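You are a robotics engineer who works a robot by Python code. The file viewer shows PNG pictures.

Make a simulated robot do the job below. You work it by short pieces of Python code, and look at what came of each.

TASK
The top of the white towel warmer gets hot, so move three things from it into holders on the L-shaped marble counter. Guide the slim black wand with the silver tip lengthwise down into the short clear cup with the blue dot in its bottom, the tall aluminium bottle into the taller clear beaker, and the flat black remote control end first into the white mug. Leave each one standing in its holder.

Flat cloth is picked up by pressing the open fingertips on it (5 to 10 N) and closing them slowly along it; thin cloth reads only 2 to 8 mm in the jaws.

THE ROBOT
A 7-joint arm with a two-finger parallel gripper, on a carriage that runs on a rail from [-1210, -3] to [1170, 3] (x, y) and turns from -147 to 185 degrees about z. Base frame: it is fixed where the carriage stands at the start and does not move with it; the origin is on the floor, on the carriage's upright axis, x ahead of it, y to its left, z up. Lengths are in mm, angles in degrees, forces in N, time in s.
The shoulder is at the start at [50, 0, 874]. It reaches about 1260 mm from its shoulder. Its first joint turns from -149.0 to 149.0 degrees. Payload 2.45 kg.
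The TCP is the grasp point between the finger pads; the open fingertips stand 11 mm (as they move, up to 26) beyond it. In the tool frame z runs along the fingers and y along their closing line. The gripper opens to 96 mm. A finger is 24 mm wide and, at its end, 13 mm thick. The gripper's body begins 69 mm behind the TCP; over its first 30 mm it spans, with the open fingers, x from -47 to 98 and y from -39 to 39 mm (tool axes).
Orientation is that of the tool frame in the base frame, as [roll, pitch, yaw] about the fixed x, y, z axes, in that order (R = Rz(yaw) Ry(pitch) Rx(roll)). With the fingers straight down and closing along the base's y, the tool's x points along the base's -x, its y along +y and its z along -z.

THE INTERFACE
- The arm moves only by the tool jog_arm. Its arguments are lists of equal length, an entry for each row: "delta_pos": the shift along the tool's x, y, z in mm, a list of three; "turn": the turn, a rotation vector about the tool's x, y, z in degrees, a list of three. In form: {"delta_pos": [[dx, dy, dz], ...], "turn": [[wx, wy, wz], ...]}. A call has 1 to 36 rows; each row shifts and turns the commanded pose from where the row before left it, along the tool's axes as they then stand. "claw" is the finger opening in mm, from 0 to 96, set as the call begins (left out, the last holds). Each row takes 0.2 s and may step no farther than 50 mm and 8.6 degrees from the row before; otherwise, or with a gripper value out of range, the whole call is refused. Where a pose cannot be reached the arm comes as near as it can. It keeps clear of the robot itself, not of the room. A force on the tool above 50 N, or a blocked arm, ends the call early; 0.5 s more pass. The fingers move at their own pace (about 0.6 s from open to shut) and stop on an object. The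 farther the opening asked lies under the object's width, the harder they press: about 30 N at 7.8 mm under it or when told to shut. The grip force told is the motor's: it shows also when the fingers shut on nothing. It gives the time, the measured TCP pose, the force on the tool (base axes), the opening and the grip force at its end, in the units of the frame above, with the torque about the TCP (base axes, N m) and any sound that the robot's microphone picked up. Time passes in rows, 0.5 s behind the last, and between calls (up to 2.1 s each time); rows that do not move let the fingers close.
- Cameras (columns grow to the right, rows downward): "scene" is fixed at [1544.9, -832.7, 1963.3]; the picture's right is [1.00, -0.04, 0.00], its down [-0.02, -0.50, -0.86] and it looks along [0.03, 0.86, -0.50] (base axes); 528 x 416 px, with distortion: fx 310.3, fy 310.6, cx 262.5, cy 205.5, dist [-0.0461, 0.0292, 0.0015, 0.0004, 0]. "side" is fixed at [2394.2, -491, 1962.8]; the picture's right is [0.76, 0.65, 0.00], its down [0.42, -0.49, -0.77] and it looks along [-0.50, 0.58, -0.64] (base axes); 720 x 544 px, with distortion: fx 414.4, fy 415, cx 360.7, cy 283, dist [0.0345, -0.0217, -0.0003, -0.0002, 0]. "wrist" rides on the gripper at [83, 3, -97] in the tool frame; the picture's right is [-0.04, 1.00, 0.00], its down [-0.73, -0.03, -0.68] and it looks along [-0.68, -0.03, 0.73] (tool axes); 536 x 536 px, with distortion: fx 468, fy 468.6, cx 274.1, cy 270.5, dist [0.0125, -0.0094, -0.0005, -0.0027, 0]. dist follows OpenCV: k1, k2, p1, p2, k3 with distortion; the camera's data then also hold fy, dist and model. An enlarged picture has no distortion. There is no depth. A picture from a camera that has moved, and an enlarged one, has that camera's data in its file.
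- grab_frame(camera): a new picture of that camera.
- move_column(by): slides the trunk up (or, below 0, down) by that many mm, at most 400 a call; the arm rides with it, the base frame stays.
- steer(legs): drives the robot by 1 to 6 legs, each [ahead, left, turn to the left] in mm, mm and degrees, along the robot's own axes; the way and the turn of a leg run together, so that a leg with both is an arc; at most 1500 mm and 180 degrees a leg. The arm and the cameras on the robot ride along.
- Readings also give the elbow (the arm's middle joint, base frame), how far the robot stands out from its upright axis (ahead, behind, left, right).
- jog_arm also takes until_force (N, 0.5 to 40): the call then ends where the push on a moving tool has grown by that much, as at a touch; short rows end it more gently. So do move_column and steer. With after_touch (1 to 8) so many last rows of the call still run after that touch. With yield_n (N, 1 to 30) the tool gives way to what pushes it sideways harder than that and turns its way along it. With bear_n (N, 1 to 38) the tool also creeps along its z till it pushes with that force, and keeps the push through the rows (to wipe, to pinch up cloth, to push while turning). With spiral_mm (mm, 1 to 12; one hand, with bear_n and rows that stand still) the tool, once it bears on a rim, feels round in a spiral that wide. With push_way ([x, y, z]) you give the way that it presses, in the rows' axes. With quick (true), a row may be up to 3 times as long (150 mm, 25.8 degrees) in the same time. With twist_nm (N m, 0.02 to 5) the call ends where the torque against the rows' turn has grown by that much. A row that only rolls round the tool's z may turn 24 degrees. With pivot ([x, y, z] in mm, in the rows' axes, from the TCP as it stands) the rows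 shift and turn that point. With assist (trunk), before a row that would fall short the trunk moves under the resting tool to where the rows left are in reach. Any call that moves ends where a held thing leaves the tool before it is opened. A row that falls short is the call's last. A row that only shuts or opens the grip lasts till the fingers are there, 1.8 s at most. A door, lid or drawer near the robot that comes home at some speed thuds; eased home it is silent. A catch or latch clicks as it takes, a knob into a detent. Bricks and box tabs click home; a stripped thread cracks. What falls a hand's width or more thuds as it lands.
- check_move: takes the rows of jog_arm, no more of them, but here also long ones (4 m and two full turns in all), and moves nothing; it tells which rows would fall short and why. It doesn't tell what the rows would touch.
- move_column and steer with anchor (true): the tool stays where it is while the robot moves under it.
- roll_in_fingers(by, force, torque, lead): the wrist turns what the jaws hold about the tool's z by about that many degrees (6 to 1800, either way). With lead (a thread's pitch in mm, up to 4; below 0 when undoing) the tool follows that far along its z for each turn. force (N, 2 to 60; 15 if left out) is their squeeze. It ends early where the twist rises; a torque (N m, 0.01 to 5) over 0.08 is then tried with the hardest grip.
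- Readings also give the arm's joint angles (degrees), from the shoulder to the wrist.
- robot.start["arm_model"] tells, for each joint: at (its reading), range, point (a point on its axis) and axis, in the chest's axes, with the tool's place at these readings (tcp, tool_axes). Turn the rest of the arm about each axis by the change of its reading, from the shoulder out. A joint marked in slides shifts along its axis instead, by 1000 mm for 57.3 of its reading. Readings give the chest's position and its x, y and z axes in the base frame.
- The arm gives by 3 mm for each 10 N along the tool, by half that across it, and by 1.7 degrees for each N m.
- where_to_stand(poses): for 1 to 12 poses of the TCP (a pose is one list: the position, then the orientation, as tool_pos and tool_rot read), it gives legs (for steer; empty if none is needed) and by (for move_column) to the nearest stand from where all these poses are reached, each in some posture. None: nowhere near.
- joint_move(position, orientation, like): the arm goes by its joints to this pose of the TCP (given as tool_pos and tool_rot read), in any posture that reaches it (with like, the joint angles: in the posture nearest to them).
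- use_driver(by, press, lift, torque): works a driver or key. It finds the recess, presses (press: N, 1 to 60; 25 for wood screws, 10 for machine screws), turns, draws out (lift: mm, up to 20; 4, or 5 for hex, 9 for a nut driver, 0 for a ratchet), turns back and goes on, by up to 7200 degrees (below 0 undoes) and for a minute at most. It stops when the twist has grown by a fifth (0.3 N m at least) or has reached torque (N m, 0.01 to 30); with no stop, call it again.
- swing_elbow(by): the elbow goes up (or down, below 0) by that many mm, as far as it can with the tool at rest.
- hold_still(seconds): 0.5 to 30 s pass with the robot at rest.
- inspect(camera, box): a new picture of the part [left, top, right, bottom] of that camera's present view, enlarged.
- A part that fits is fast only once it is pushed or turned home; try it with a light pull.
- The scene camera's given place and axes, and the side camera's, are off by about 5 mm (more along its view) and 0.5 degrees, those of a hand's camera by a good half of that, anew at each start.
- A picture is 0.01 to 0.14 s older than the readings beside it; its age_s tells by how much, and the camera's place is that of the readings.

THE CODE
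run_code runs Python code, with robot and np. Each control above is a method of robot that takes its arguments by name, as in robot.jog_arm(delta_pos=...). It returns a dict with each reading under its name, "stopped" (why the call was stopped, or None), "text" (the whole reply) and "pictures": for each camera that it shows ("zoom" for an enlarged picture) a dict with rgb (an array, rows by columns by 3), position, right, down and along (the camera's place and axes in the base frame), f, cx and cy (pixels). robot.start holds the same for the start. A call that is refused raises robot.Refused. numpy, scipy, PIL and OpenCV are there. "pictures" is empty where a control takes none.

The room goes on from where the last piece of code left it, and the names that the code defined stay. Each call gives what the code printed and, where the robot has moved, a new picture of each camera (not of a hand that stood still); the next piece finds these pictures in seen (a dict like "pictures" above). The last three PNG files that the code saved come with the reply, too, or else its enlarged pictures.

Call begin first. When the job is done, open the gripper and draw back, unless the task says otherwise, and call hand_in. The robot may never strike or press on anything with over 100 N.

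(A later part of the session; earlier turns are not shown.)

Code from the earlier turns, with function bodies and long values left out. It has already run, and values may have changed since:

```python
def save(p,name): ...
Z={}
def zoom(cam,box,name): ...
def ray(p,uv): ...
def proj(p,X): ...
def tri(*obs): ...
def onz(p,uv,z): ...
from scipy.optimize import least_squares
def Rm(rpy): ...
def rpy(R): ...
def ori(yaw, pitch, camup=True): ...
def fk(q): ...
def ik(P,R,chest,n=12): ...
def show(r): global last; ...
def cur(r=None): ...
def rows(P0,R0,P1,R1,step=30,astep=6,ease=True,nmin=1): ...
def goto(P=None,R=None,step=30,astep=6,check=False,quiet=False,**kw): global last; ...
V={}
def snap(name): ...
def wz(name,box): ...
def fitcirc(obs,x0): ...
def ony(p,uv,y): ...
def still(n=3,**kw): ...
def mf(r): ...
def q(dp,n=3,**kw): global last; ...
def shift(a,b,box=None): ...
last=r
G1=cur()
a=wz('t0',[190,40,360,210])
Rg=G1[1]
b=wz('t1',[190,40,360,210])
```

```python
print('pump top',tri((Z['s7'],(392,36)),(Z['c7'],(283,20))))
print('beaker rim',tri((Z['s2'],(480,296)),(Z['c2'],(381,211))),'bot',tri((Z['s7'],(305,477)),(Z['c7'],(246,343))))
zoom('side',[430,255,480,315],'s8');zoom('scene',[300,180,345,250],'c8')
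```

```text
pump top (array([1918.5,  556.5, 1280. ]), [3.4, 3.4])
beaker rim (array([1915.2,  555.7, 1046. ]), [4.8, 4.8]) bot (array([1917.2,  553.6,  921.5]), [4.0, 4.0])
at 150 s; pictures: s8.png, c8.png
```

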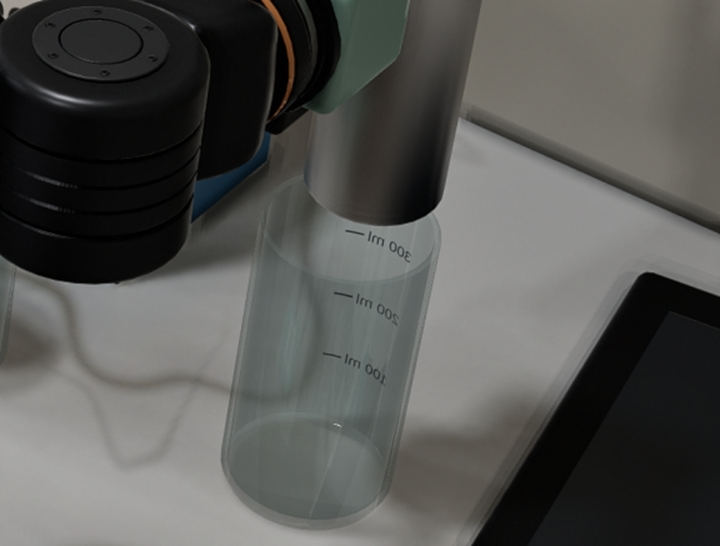

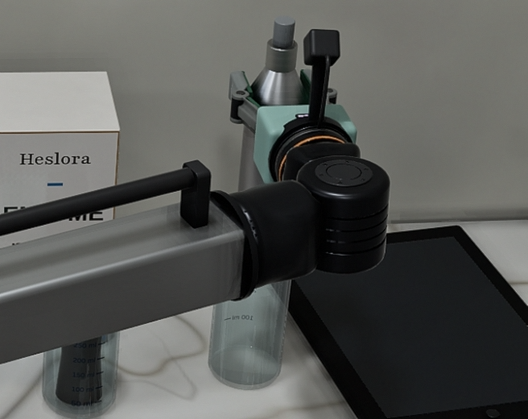

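```python
def fitz(p,pts,z,x0,r=None):
    X=np.array([onz(p,uv,z)[:2] for uv in pts])
    if r is None:
        s=least_squares(lambda x:np.hypot(*(X-x[:2]).T)-x[2],list(x0)+[30])
    else: s=least_squares(lambda x:np.hypot(*(X-x[:2]).T)-r,list(x0))
    return s.x,np.abs(s.fun).max().round(1)
rim=[(260,222),(268,200),(300,177),(270,252),(305,277),(350,287),(400,281),(430,262),(441,236)]
bot=[(305,178),(315,198),(345,216),(385,226),(420,219),(441,200)]
print(fitz(Z['s8'],rim,1046,(1916,555)))
for dz in (17,20,23): print(dz,fitz(Z['s8'],bot,1046+dz,(1916,555)),fitz(Z['s8'],bot,1046+dz,(1916,555),25))
print(onz(Z['s7'],(392,36),1046+20+212))
# lateral offsets in the scene camera
for p,uv,z in [(Z['c8'],(284,22),1278),(Z['c2'],(381,211),1046)]:
    o,d=ray(p,uv);print(o+d*(555-o[1])/d[1])
```

```text
(array([1913.,  559.,   34.]), np.float64(0.9))
17 (array([1914.3,  570.7,   25.9]), np.float64(0.7)) (array([1914.8,  569.7]), np.float64(0.9))
20 (array([1915.9,  567.2,   25.8]), np.float64(0.7)) (array([1916.3,  566.3]), np.float64(0.8))
23 (array([1917.5,  563.7,   25.7]), np.float64(0.7)) (array([1917.9,  562.9]), np.float64(0.8))
[1914.5  565.7 1278. ]
[1918.8  555.  1275.9]
[1916.8  555.  1040.9]
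at 150 s; pictures: none, as the robot has not moved
```

```python
goto([1926.2,554.4,1193],Rg,step=3)
zoom('side',[430,255,480,315],'s8');zoom('scene',[300,180,345,250],'c8');snap('b8')
```

```text
stopped None | time 152.0 | tool_pos [1925.9, 553.4, 1192.4] | tool_rot [178.5, -86.8, 91.0] | ft_force [0.6, -0.6, -1.7] | ft_torque [0.02, -0.01, 0.01] | opening 50.3 | finger_force 29.8 | joint angles [-19.9, 90.6, 15.2, 15.0, 86.5, -69.8, 91.7] | robot x, y, heading [941.2, 1.6, -0.1] | chest position [943.5, 2.6, 1196.1] |
at 152 s; pictures: scene, wrist, side, s8.png, c8.png, b8.png
```

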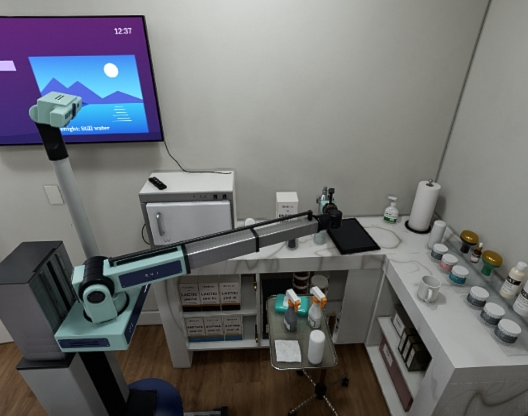

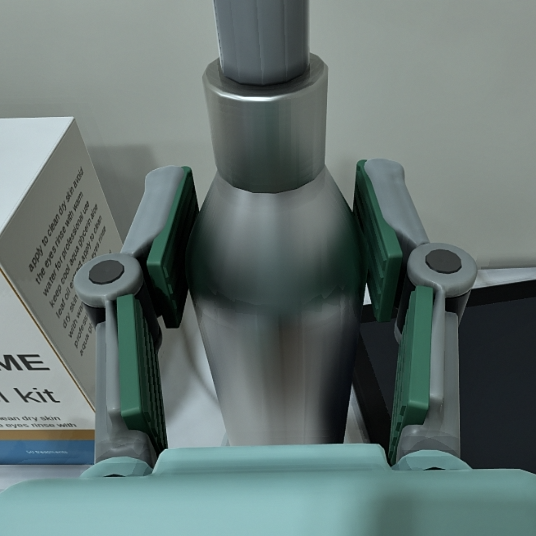

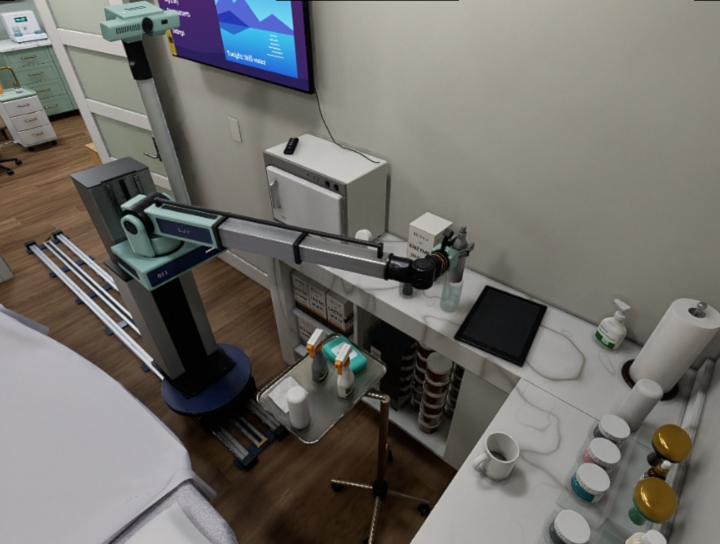

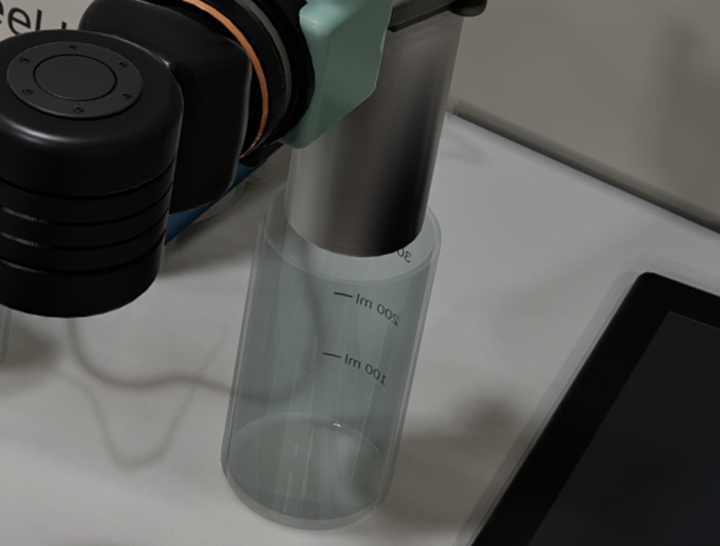

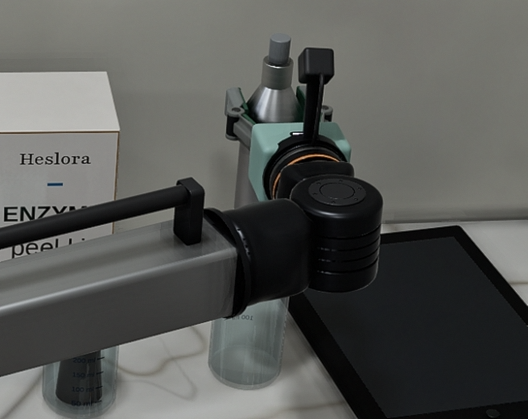

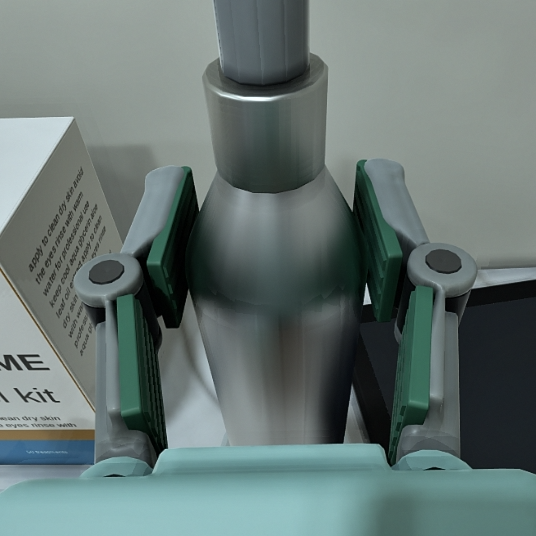

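```python
P,R=cur();d=(R.T@np.array([0,0,-2.5])).tolist()
show(robot.jog_arm(delta_pos=[d]*12,turn=[[0,0,0]]*12,until_force=2.5))
zoom('side',[430,255,480,315],'s8');snap('b8')
```

```text
stopped None | time 154.8 | tool_pos [1924.6, 551.4, 1163.9] | tool_rot [178.7, -86.9, 90.8] | ft_force [-0.5, 0.1, -2.4] | ft_torque [0.06, -0.02, 0.01] | opening 50.3 | finger_force 29.6 | joint angles [-19.8, 88.8, 15.2, 15.0, 87.2, -69.7, 89.8] | robot x, y, heading [941.1, 1.6, -0.1] | chest position [943.5, 2.6, 1196.1] |
at 155 s; pictures: scene, wrist, side, s8.png, b8.png
```

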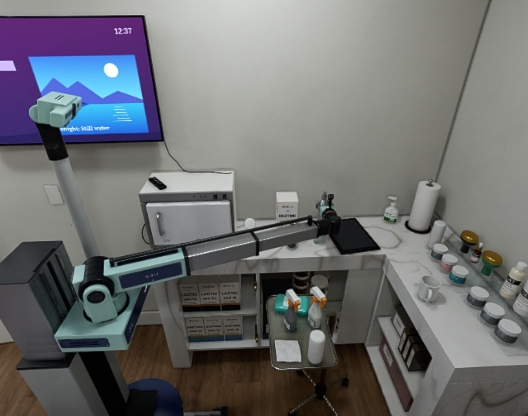

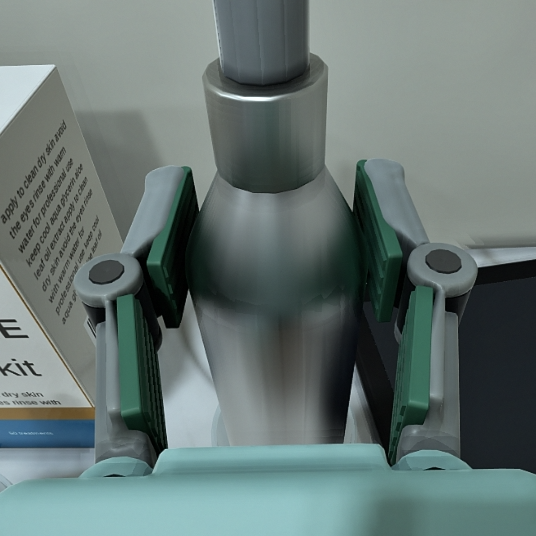

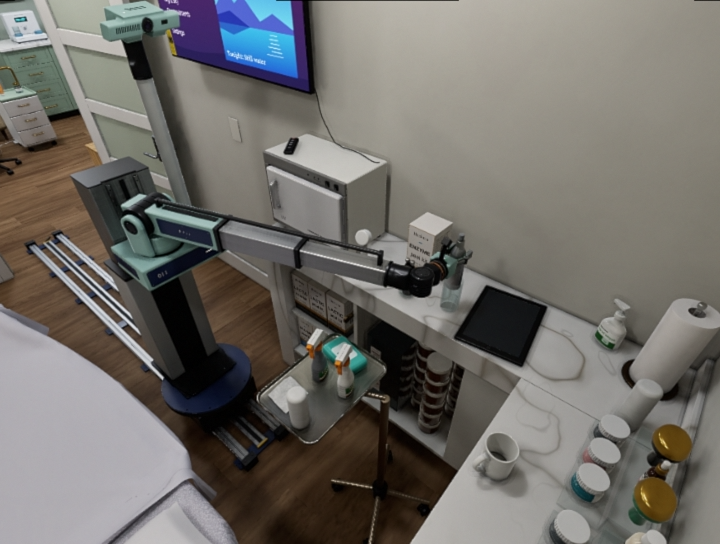

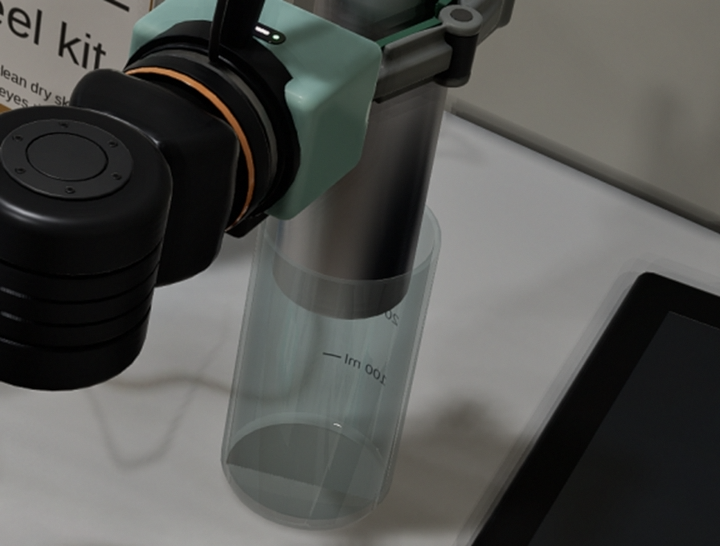

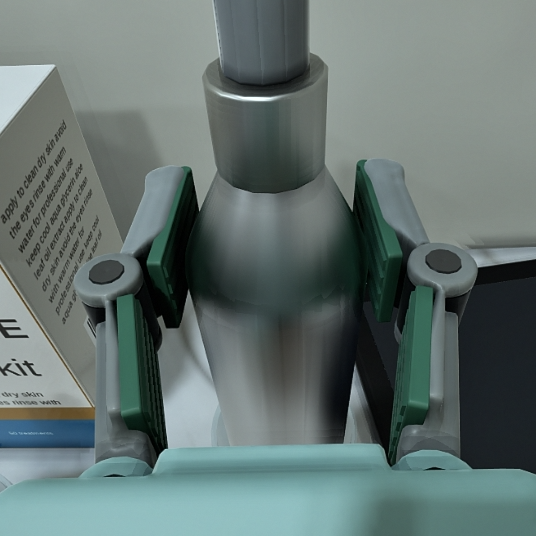

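```python
r=goto([1925,553,1075],Rg,step=5,until_force=3)
if not r['stopped']:
    goto([1925,553,1054],Rg,step=1.5,until_force=4)
q([0,0,0])
zoom('side',[425,240,490,320],'s8');snap('b8')
```

```text
stopped None | time 159.3 | tool_pos [1925.8, 555.4, 1073.8] | tool_rot [179.7, -86.6, 90.2] | ft_force [0.0, -0.3, -2.8] | ft_torque [0.01, -0.01, 0.02] | opening 50.3 | finger_force 30.3 | joint angles [-19.9, 83.7, 15.4, 15.3, 88.7, -69.8, 84.5] | robot x, y, heading [941.1, 1.6, -0.1] | chest position [943.5, 2.6, 1196.1] | 
stopped stopped in row 15: the force on the tool changed by as much as was asked; the commanded pose now lies on the row's line, as far along as the tool got | time 162.8 | tool_pos [1925.0, 553.1, 1059.8] | tool_rot [179.6, -86.8, 90.8] | ft_force [0.5, 1.1, 0.1] | ft_torque [0.08, -0.01, -0.02] | opening 50.3 | finger_force 29.8 | joint angles [-19.8, 82.9, 15.5, 15.3, 89.1, -70.4, 83.6] | robot x, y, heading [941.1, 1.6, -0.1] | chest position [943.2, 2.4, 1196.1] | 
None [1925.0, 553.1, 1059.8] F [0.36, 0.13, 0.35] T [0.02, 0.02, -0.05] open 50.3 30.0
at 164 s; pictures: scene, wrist, side, s8.png, b8.png
```

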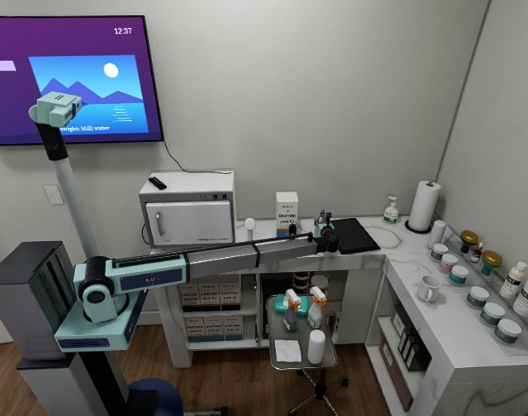

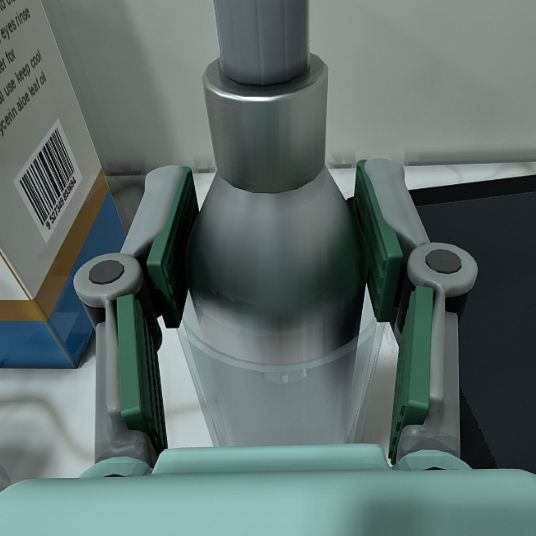

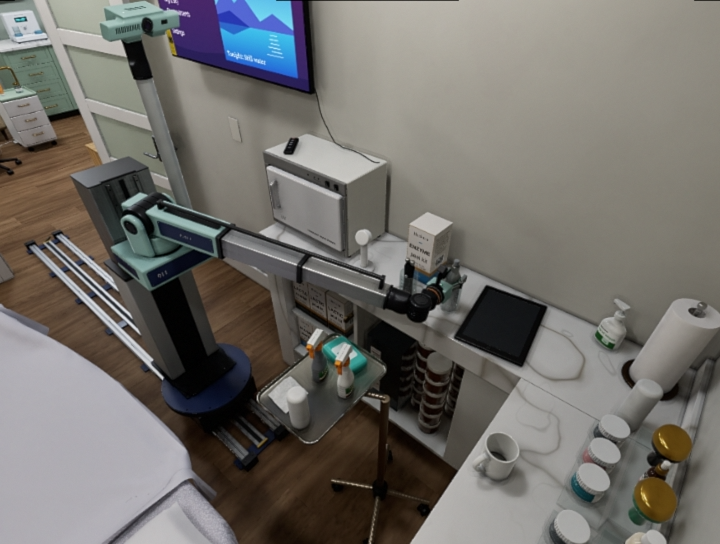

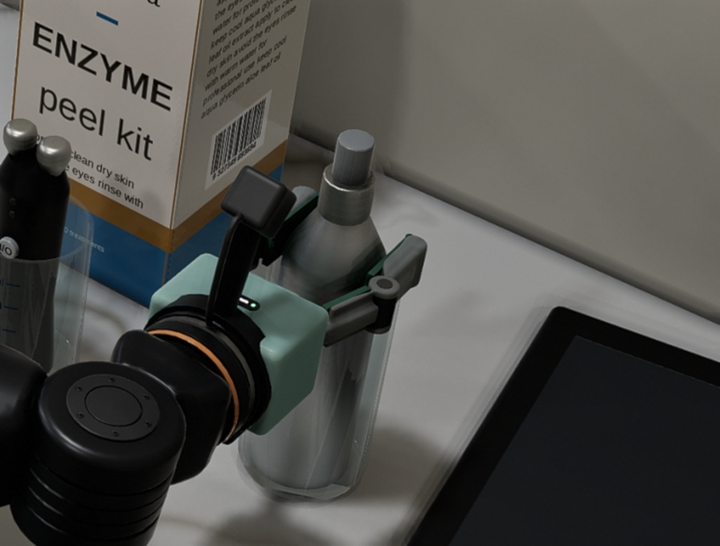

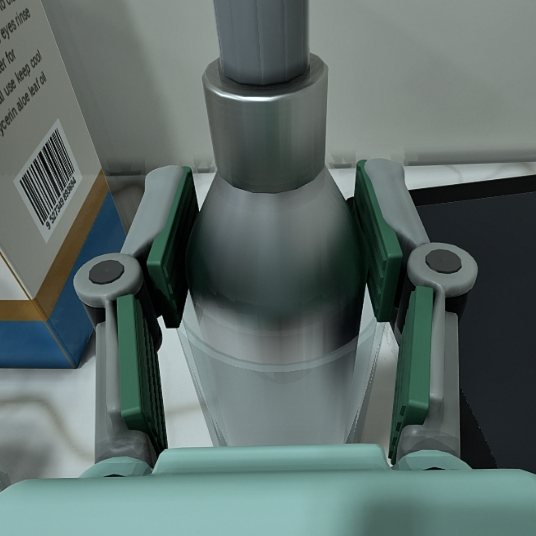

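```python
q([0,0,0],claw=57)
b=wz('t1',[190,40,360,210]);print(shift(a,b,(60,60,440,480)))
q([0,0,0],claw=84)
P,R=cur()
goto(P+[0,-25,15],step=8,until_force=4,quiet=True)
goto(P+[0,-110,90],step=15)
zoom('side',[385,235,490,320],'s8')
```

```text
None [1925.1, 553.1, 1059.8] F [0.23, -0.09, 0.25] T [0.01, -0.03, -0.01] open 57.3 0.1
(9, 7, 0.776)
None [1925.1, 553.1, 1059.8] F [0.08, -0.07, -0.18] T [-0.01, 0.01, -0.01] open 84.2 0.1
stopped None | time 170.4 | tool_pos [1925.5, 442.1, 1149.7] | tool_rot [179.7, -86.7, 90.5] | ft_force [-0.1, 0.4, -0.8] | ft_torque [0.01, 0.02, -0.02] | opening 84.2 | finger_force 0.2 | joint angles [-13.5, 87.9, 14.4, 14.2, 87.1, -76.8, 88.6] | robot x, y, heading [941.1, 1.6, -0.1] | chest position [943.2, 2.4, 1196.1] |
at 170 s; pictures: scene, wrist, side, t1.png, s8.png
```

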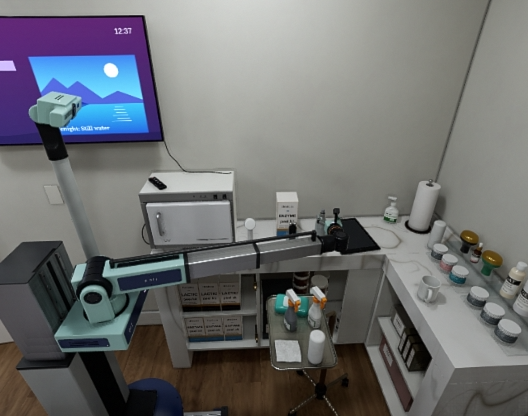

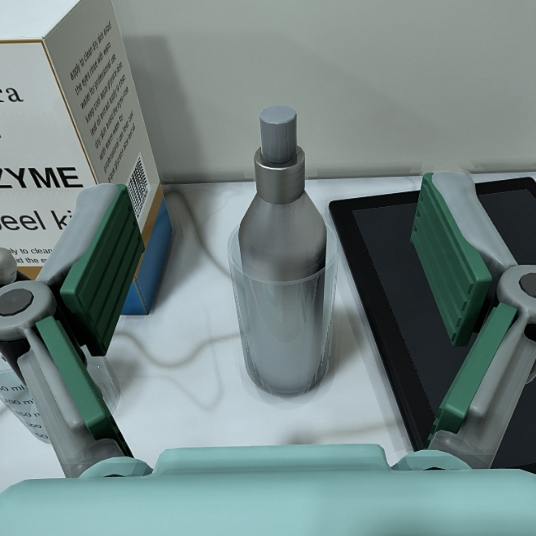

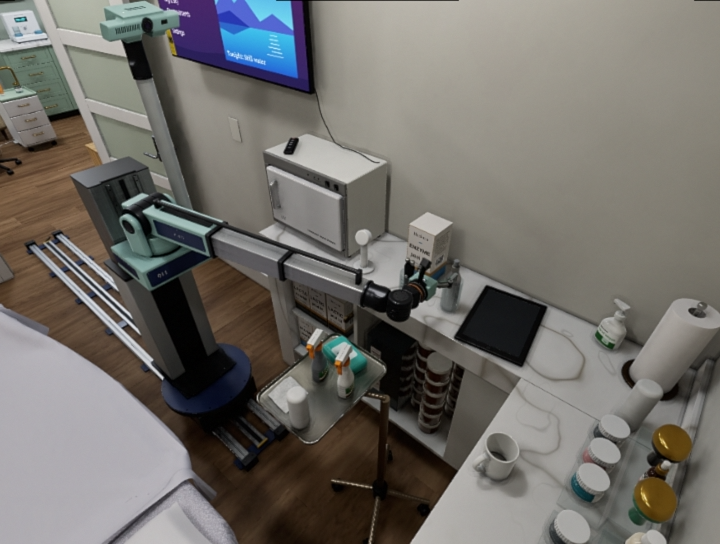

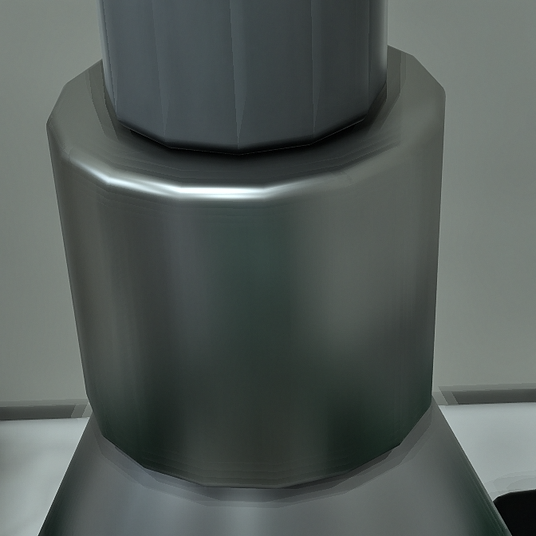

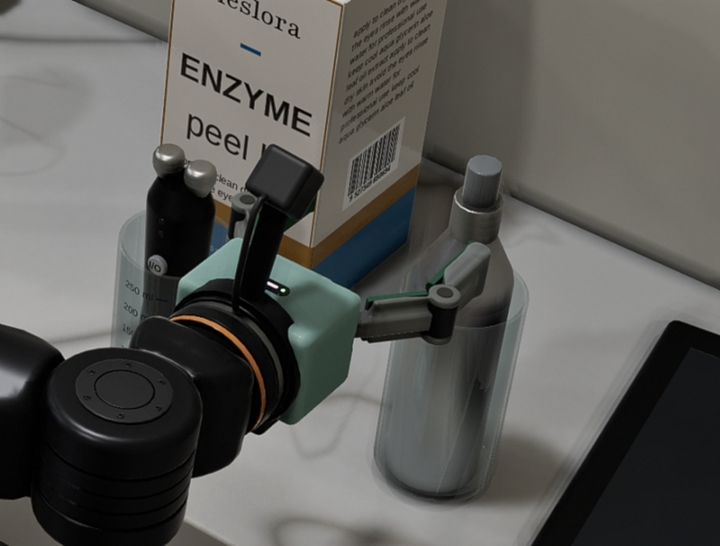

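```python
goto([1900,360,1290],ori(80,10),quiet=True)
goto([1900,150,1290],ori(70,25),quiet=True)
show(robot.steer(legs=[[215,0,0]]))
goto([2290,75,1170],ori(65,30),check=True)
```

```text
stopped None | time 176.9 | tool_pos [2117.2, 151.6, 1291.1] | tool_rot [-179.7, -64.8, 69.7] | ft_force [-0.3, -0.5, -0.7] | ft_torque [0.04, -0.01, 0.01] | opening 84.2 | finger_force 0.1 | joint angles [2.5, 102.6, 11.6, 11.4, 61.1, -80.1, 109.2] | robot x, y, heading [1162.3, 3.1, 0.1] | chest position [1161.3, 3.7, 1195.7] | 
every row is in reach 10
at 177 s; pictures: scene, wrist, side
```

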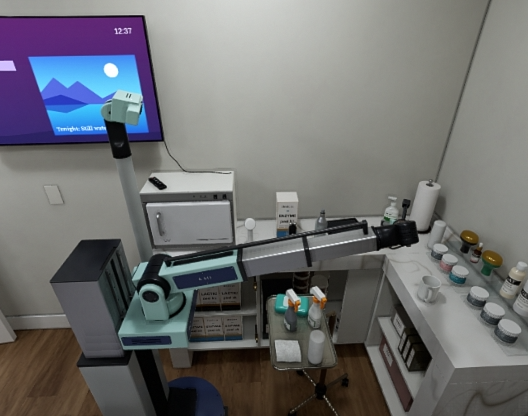

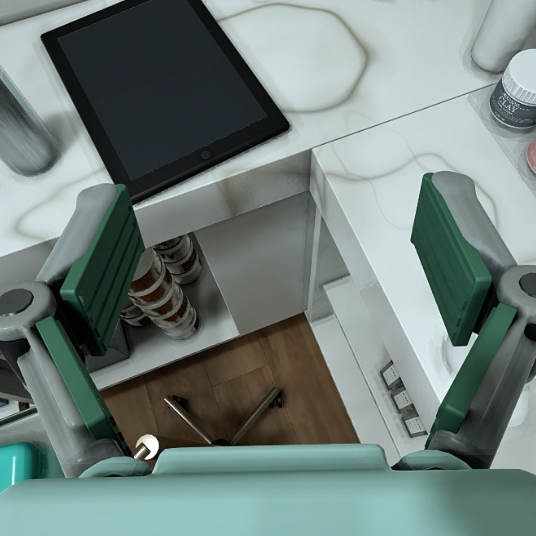

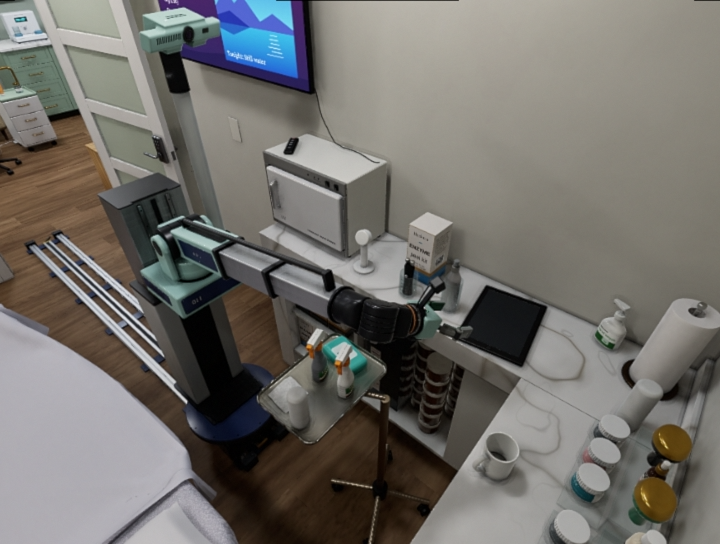

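```python
goto([2300,85,1160],ori(65,30))
snap('m1');wz('m1z',[160,160,400,400])
goto([2235,35,1120],ori(50,15))
snap('m2')
```

```text
stopped None | time 179.5 | tool_pos [2299.5, 85.0, 1159.4] | tool_rot [-179.8, -59.9, 65.0] | ft_force [0.2, -0.2, 0.2] | ft_torque [0.0, 0.02, 0.0] | opening 84.2 | finger_force 0.1 | joint angles [5.0, 94.1, 16.0, 15.9, 57.3, -75.0, 104.0] | robot x, y, heading [1158.0, 7.6, 0.1] | chest position [1161.7, 3.7, 1195.7] | 
stopped None | time 181.9 | tool_pos [2235.0, 35.2, 1120.3] | tool_rot [179.7, -74.7, 50.3] | ft_force [-0.4, 0.0, -0.8] | ft_torque [0.01, -0.01, -0.01] | opening 84.2 | finger_force 0.1 | joint angles [8.2, 88.8, 12.6, 12.5, 73.0, -59.1, 97.8] | robot x, y, heading [1158.0, 7.6, 0.1] | chest position [1161.6, 3.7, 1195.7] |
at 182 s; pictures: scene, wrist, side, m1.png, m1z.png, m2.png
```

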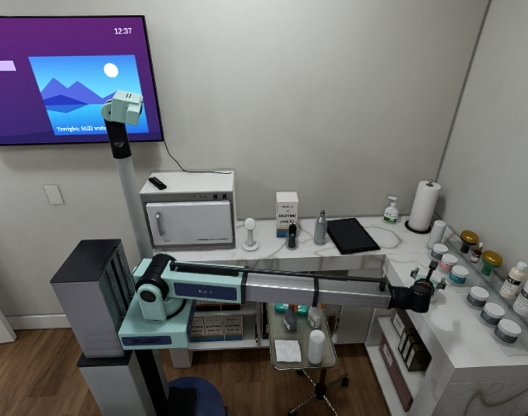

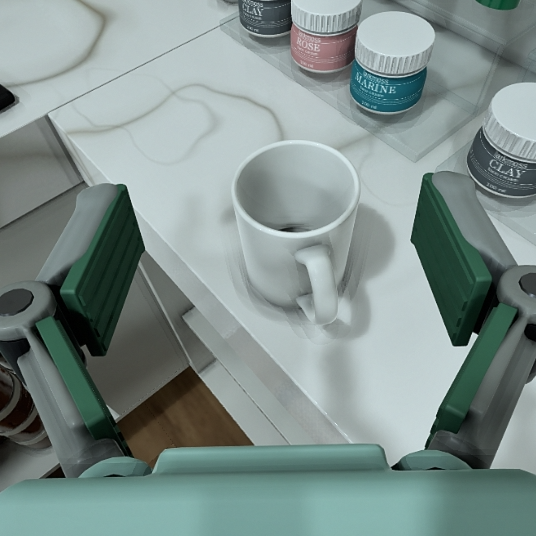

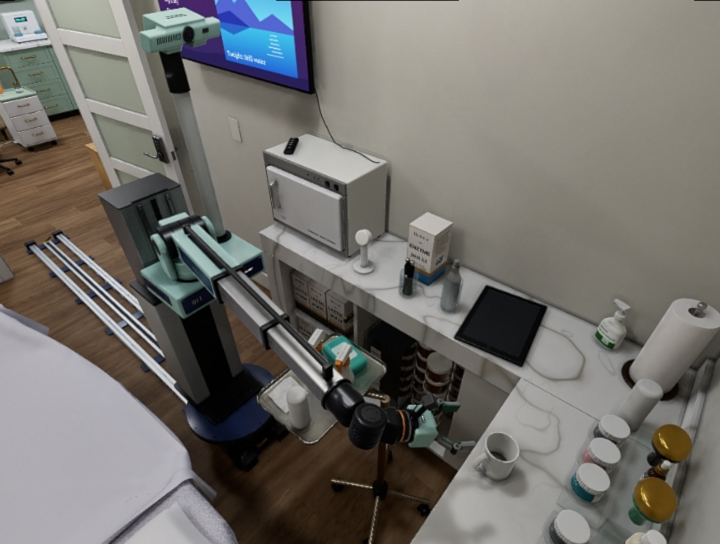

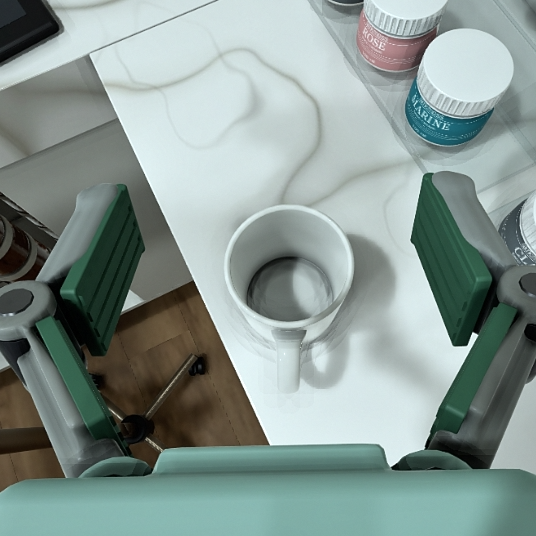

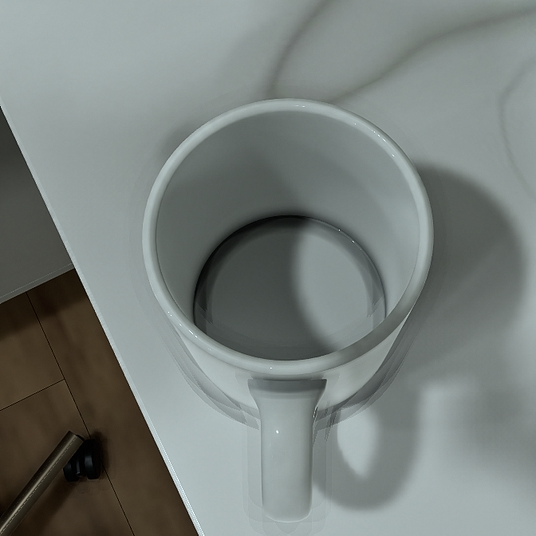

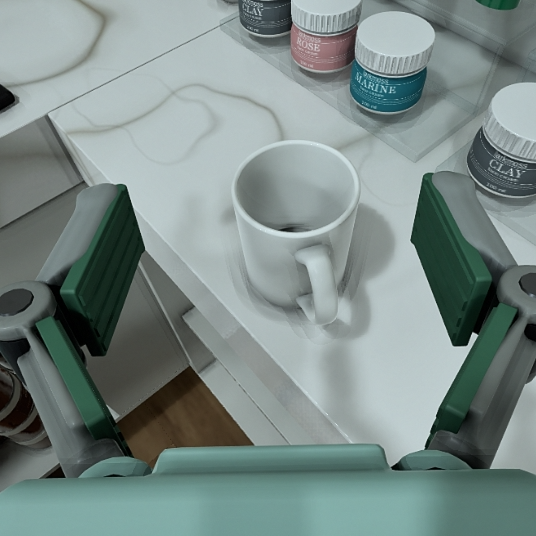

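```python
mug=[(V['m1z'],[(143,235),(165,165),(220,115),(290,98),(365,118),(420,175),(434,240),(412,310),(355,360),(285,376),(205,352),(158,297)]),
(V['m2'],[(232,185),(245,160),(270,144),(297,140),(335,149),(358,173),(359,198),(338,226),(298,238),(260,230),(238,210)])]
print('mug',fitcirc(mug,[2320,125,1010,40]))
for z in (912,918,924): print(z,fitz(V['m1z'],[(193,305),(205,262),(240,228),(290,215),(340,228),(375,262),(386,305)],z,(2320,125)))
goto([2150,100,1290],ori(70,20),quiet=True)
goto([1800,300,1440],ori(90,20),quiet=True)
show(robot.steer(legs=[[-500,0,0]]))
ch=np.array(last['chest position'])
for P,R in [((1090,590,1285),ori(127,45)),((1090,590,1285),ori(127,55)),((1090,590,1400),ori(127,45)),((1100,560,1400),ori(127,25))]:
    print(P,ik(np.array(P),R,ch))
```

```text
mug (array([2323.4,  124.9, 1007.6,   39.7]), np.float64(0.71))
912 (array([2324.3,  127.4,   35. ]), np.float64(0.3))
918 (array([2323.6,  126.1,   34.4]), np.float64(0.3))
924 (array([2323. ,  124.8,   33.8]), np.float64(0.3))
stopped None | time 191.0 | tool_pos [1300.4, 296.9, 1440.3] | tool_rot [179.6, -69.8, 89.9] | ft_force [0.6, -0.7, 0.2] | ft_torque [-0.02, -0.02, -0.01] | opening 84.2 | finger_force 0.0 | joint angles [-8.9, 118.1, 6.2, 6.1, 67.9, -91.7, 119.3] | robot x, y, heading [657.2, 6.2, 0.1] | chest position [660.0, 1.3, 1195.8] | 
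(1090, 590, 1285) [array([ -44.7,  110.1,    7.1,    7.1, -134.8,   98.9,  -70.4]), array([-44.6, 110.1,   7.1,   7.1,  45.2, -98.9, 109.6])]
(1090, 590, 1285) [array([ -47.1,  111.8,    7.4,    7.4, -144.7,  102.1,  -69.2]), array([ -47.1,  111.8,    7.4,    7.4,   35.3, -102.1,  110.7])]
(1090, 590, 1400) [array([ -44.7,  118.3,    8.4,    8.4, -133.6,  104.6,  -64.4]), array([ -44.6,  118.3,    8.4,    8.4,   46.4, -104.6,  115.6])]
(1100, 560, 1400) [array([ -38.3,  114.5,    7.2,    7.2, -113.5,   99. ,  -67. ]), array([-38.3, 114.5,   7.2,   7.2,  66.5, -99. , 113. ])]
at 191 s; pictures: scene, wrist, side
```

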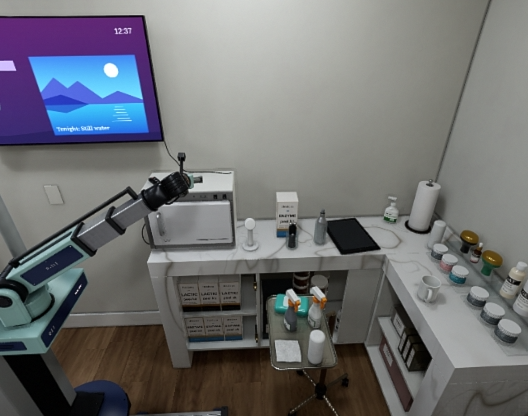

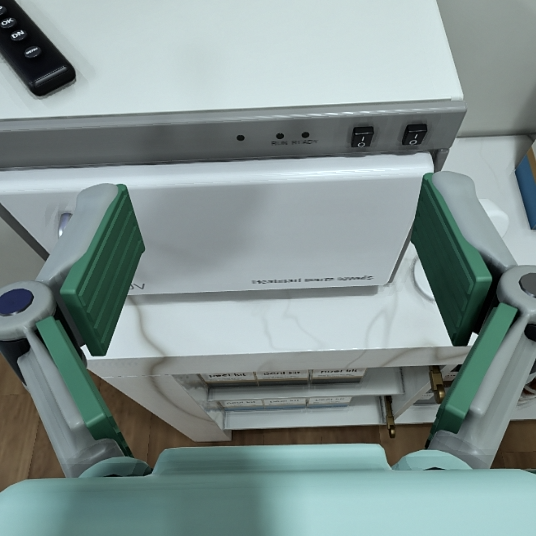

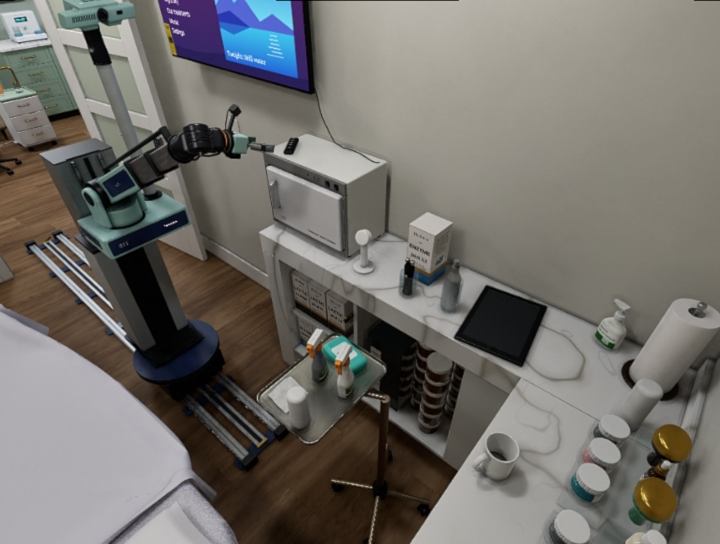

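```python
goto([1140,510,1400],ori(120,15),check=True)
goto([1140,510,1400],ori(120,15))
snap('r1')
goto([1085,600,1370],ori(127,40),check=True)
goto([1085,600,1370],ori(127,40))
snap('r2')
```

```text
every row is in reach 11
stopped None | time 194.4 | tool_pos [1139.6, 508.0, 1399.8] | tool_rot [179.4, -75.1, 120.3] | ft_force [1.0, 1.0, -1.2] | ft_torque [0.0, 0.0, 0.04] | opening 84.2 | finger_force 0.0 | joint angles [-31.4, 112.5, 6.3, 6.2, 75.6, -94.3, 112.0] | robot x, y, heading [656.7, 6.3, 0.1] | chest position [658.3, 2.1, 1195.9] | 
every row is in reach 7
stopped None | time 196.2 | tool_pos [1085.7, 601.2, 1369.5] | tool_rot [-179.6, -50.1, 127.0] | ft_force [0.2, 0.3, -0.7] | ft_torque [0.03, -0.04, -0.02] | opening 84.2 | finger_force 0.2 | joint angles [-44.5, 115.1, 8.0, 7.9, 50.9, -100.9, 114.0] | robot x, y, heading [656.7, 6.3, 0.1] | chest position [658.3, 2.3, 1195.9] |
at 196 s; pictures: scene, wrist, side, r1.png, r2.png
```

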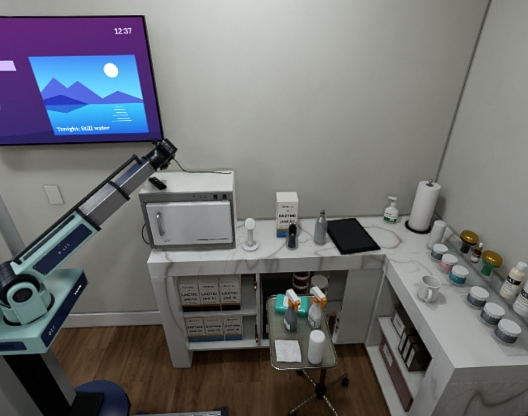

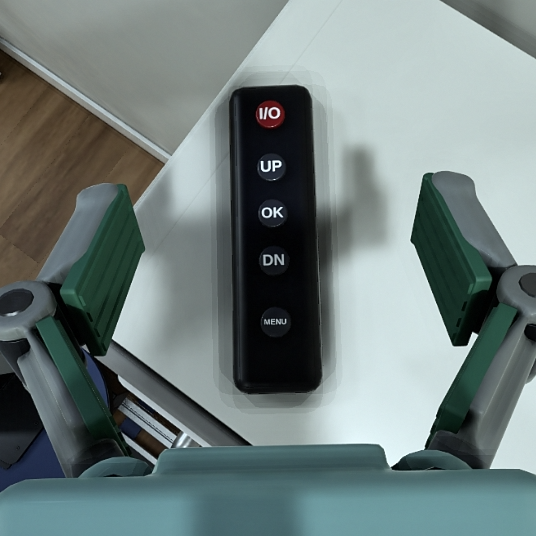

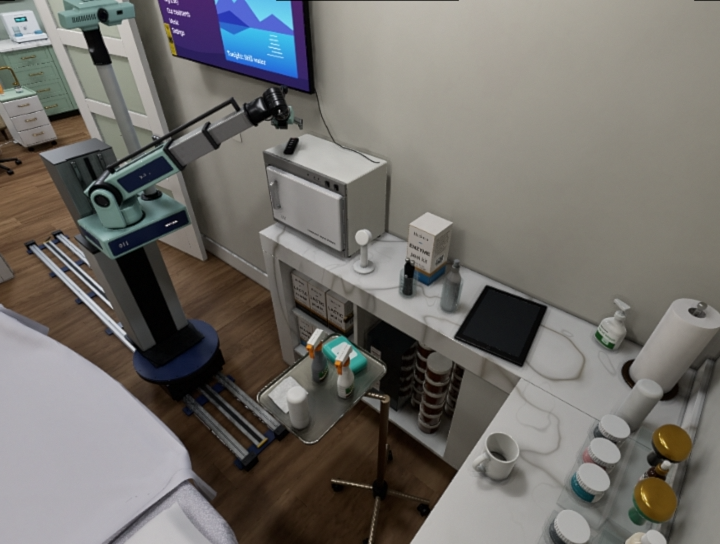

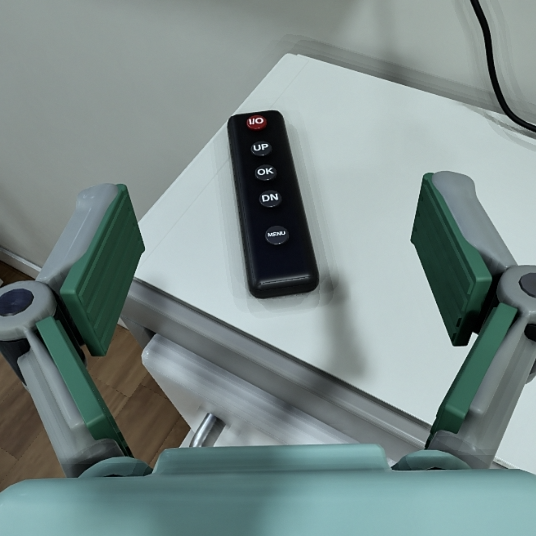

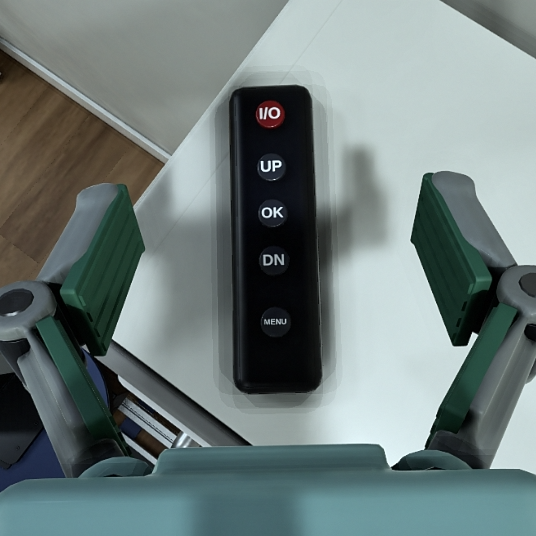

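```python
B=[]
for a_,b_ in [((257,122),(270,114)),((262,148.5),(271.5,167)),((266,172),(272.5,213)),((270.5,199),(274,260.5)),((277,235),(275.5,322))]:
    X,e=tri((V['r1'],a_),(V['r2'],b_));B.append(X);print(X,e)
B=np.array(B);u=B[0]-B[-1];print(np.degrees(np.arctan2(u[1],u[0])))
zt=1281
for n,uv in [('far',(270,85)),('near',(277,394)),('L',(232,240)),('R',(318,240)),('Lf',(229,100)),('Rf',(312,100)),('Ln',(234,378)),('Rn',(322,378))]:
    print(n,onz(V['r2'],uv,1277))
print('near bottom',onz(V['r1'],(286,296),1265))
print('front-left top edge',tri((V['r1'],(135,222)),(V['r2'],(168,160))))
```

```text
[1035.8  663.5 1288.1] [0.1, 0.1]
[1051.3  643.3 1287.5] [0.0, 0.0]
[1064.3  625.8 1288.1] [0.1, 0.1]
[1077.4  608.6 1287. ] [0.3, 0.3]
[1094.1  586.7 1287. ] [0.3, 0.3]
127.19864926876573
far [1023.5  679.8 1277. ]
near [1113.6  560.8 1277. ]
L [1054.4  606.1 1277. ]
R [1087.7  629.8 1277. ]
Lf [1011.5  661.8 1277. ]
Rf [1045.1  685.2 1277. ]
Ln [1093.4  555.  1277. ]
Rn [1126.   578.7 1277. ]
near bottom [1111.4  564.3 1265. ]
front-left top edge (array([ 942.2,  624. , 1169.3]), [18.7, 18.7])
at 196 s; pictures: none, as the robot has not moved
```

```python
Rr=ori(127.2,33)
goto([1098,581.4,1325],Rr,step=12,claw=54)
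snap('r3')
zoom('side',[255,95,335,175],'s6')
```

```text
stopped None | time 198.1 | tool_pos [1097.4, 581.6, 1325.8] | tool_rot [179.9, -56.6, 127.4] | ft_force [-0.2, 0.4, 0.4] | ft_torque [0.01, -0.01, 0.03] | opening 53.9 | finger_force 0.0 | joint angles [-41.2, 110.6, 7.1, 7.1, 57.3, -98.2, 109.3] | robot x, y, heading [656.7, 6.3, 0.1] | chest position [658.3, 2.2, 1195.9] |
at 198 s; pictures: scene, wrist, side, r3.png, s6.png
```

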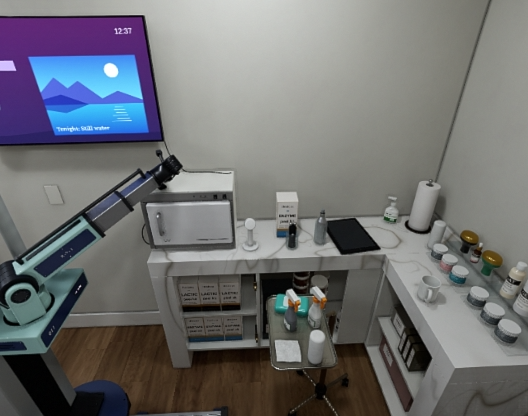

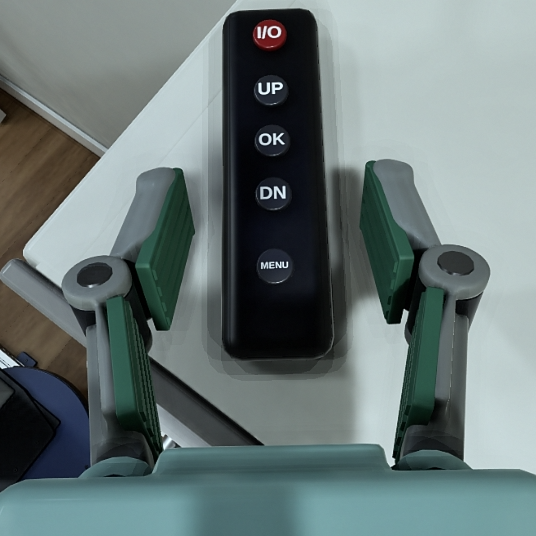

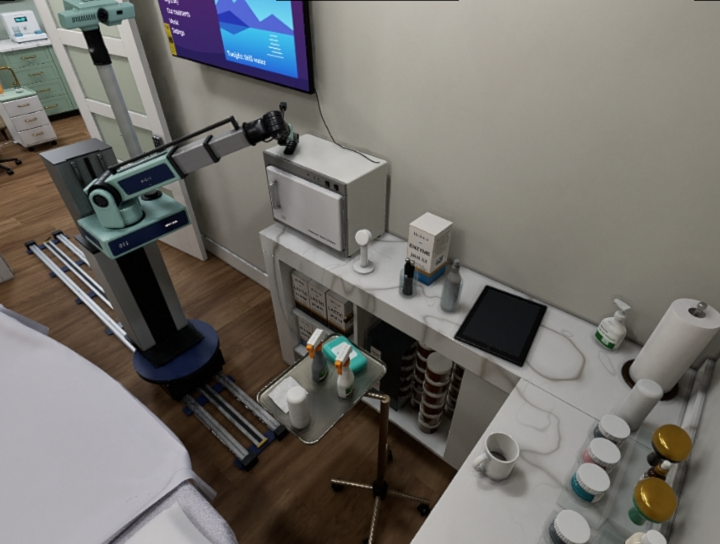

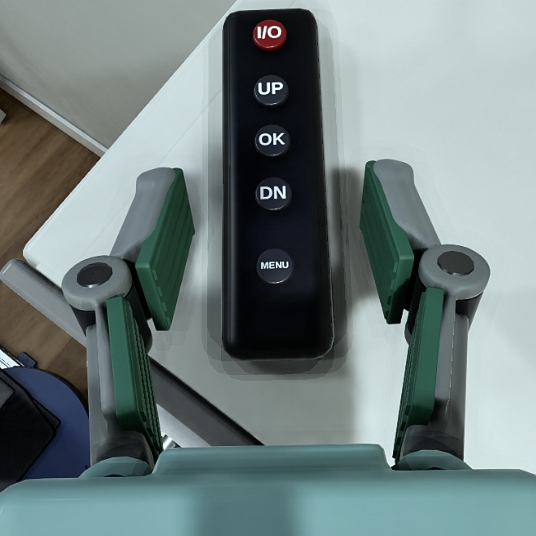

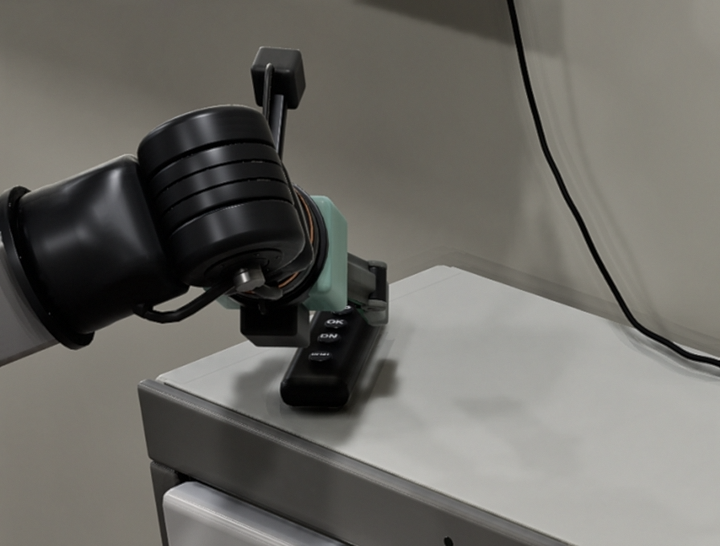

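```python
goto([1097.6,581.4,1297],Rr,step=5,until_force=3,quiet=True)
r=goto([1097.6,581.4,1283],Rr,step=1.5,until_force=3)
q([0,0,0])
snap('r4')
```

```text
stopped stopped in row 9: the force on the tool changed by as much as was asked; the commanded pose now lies on the row's line, as far along as the tool got | time 202.3 | tool_pos [1096.8, 582.3, 1290.0] | tool_rot [179.9, -57.4, 127.0] | ft_force [-0.5, 0.3, 0.7] | ft_torque [-0.01, 0.03, 0.03] | opening 53.9 | finger_force 0.0 | joint angles [-41.1, 107.7, 6.7, 6.7, 57.6, -96.2, 107.0] | robot x, y, heading [656.7, 6.3, 0.1] | chest position [658.2, 2.1, 1195.8] | 
None [1096.7, 582.3, 1290.0] F [-0.19, 0.34, 0.63] T [-0.01, 0.0, 0.01] open 53.9 0.1
at 203 s; pictures: scene, wrist, side, r4.png
```

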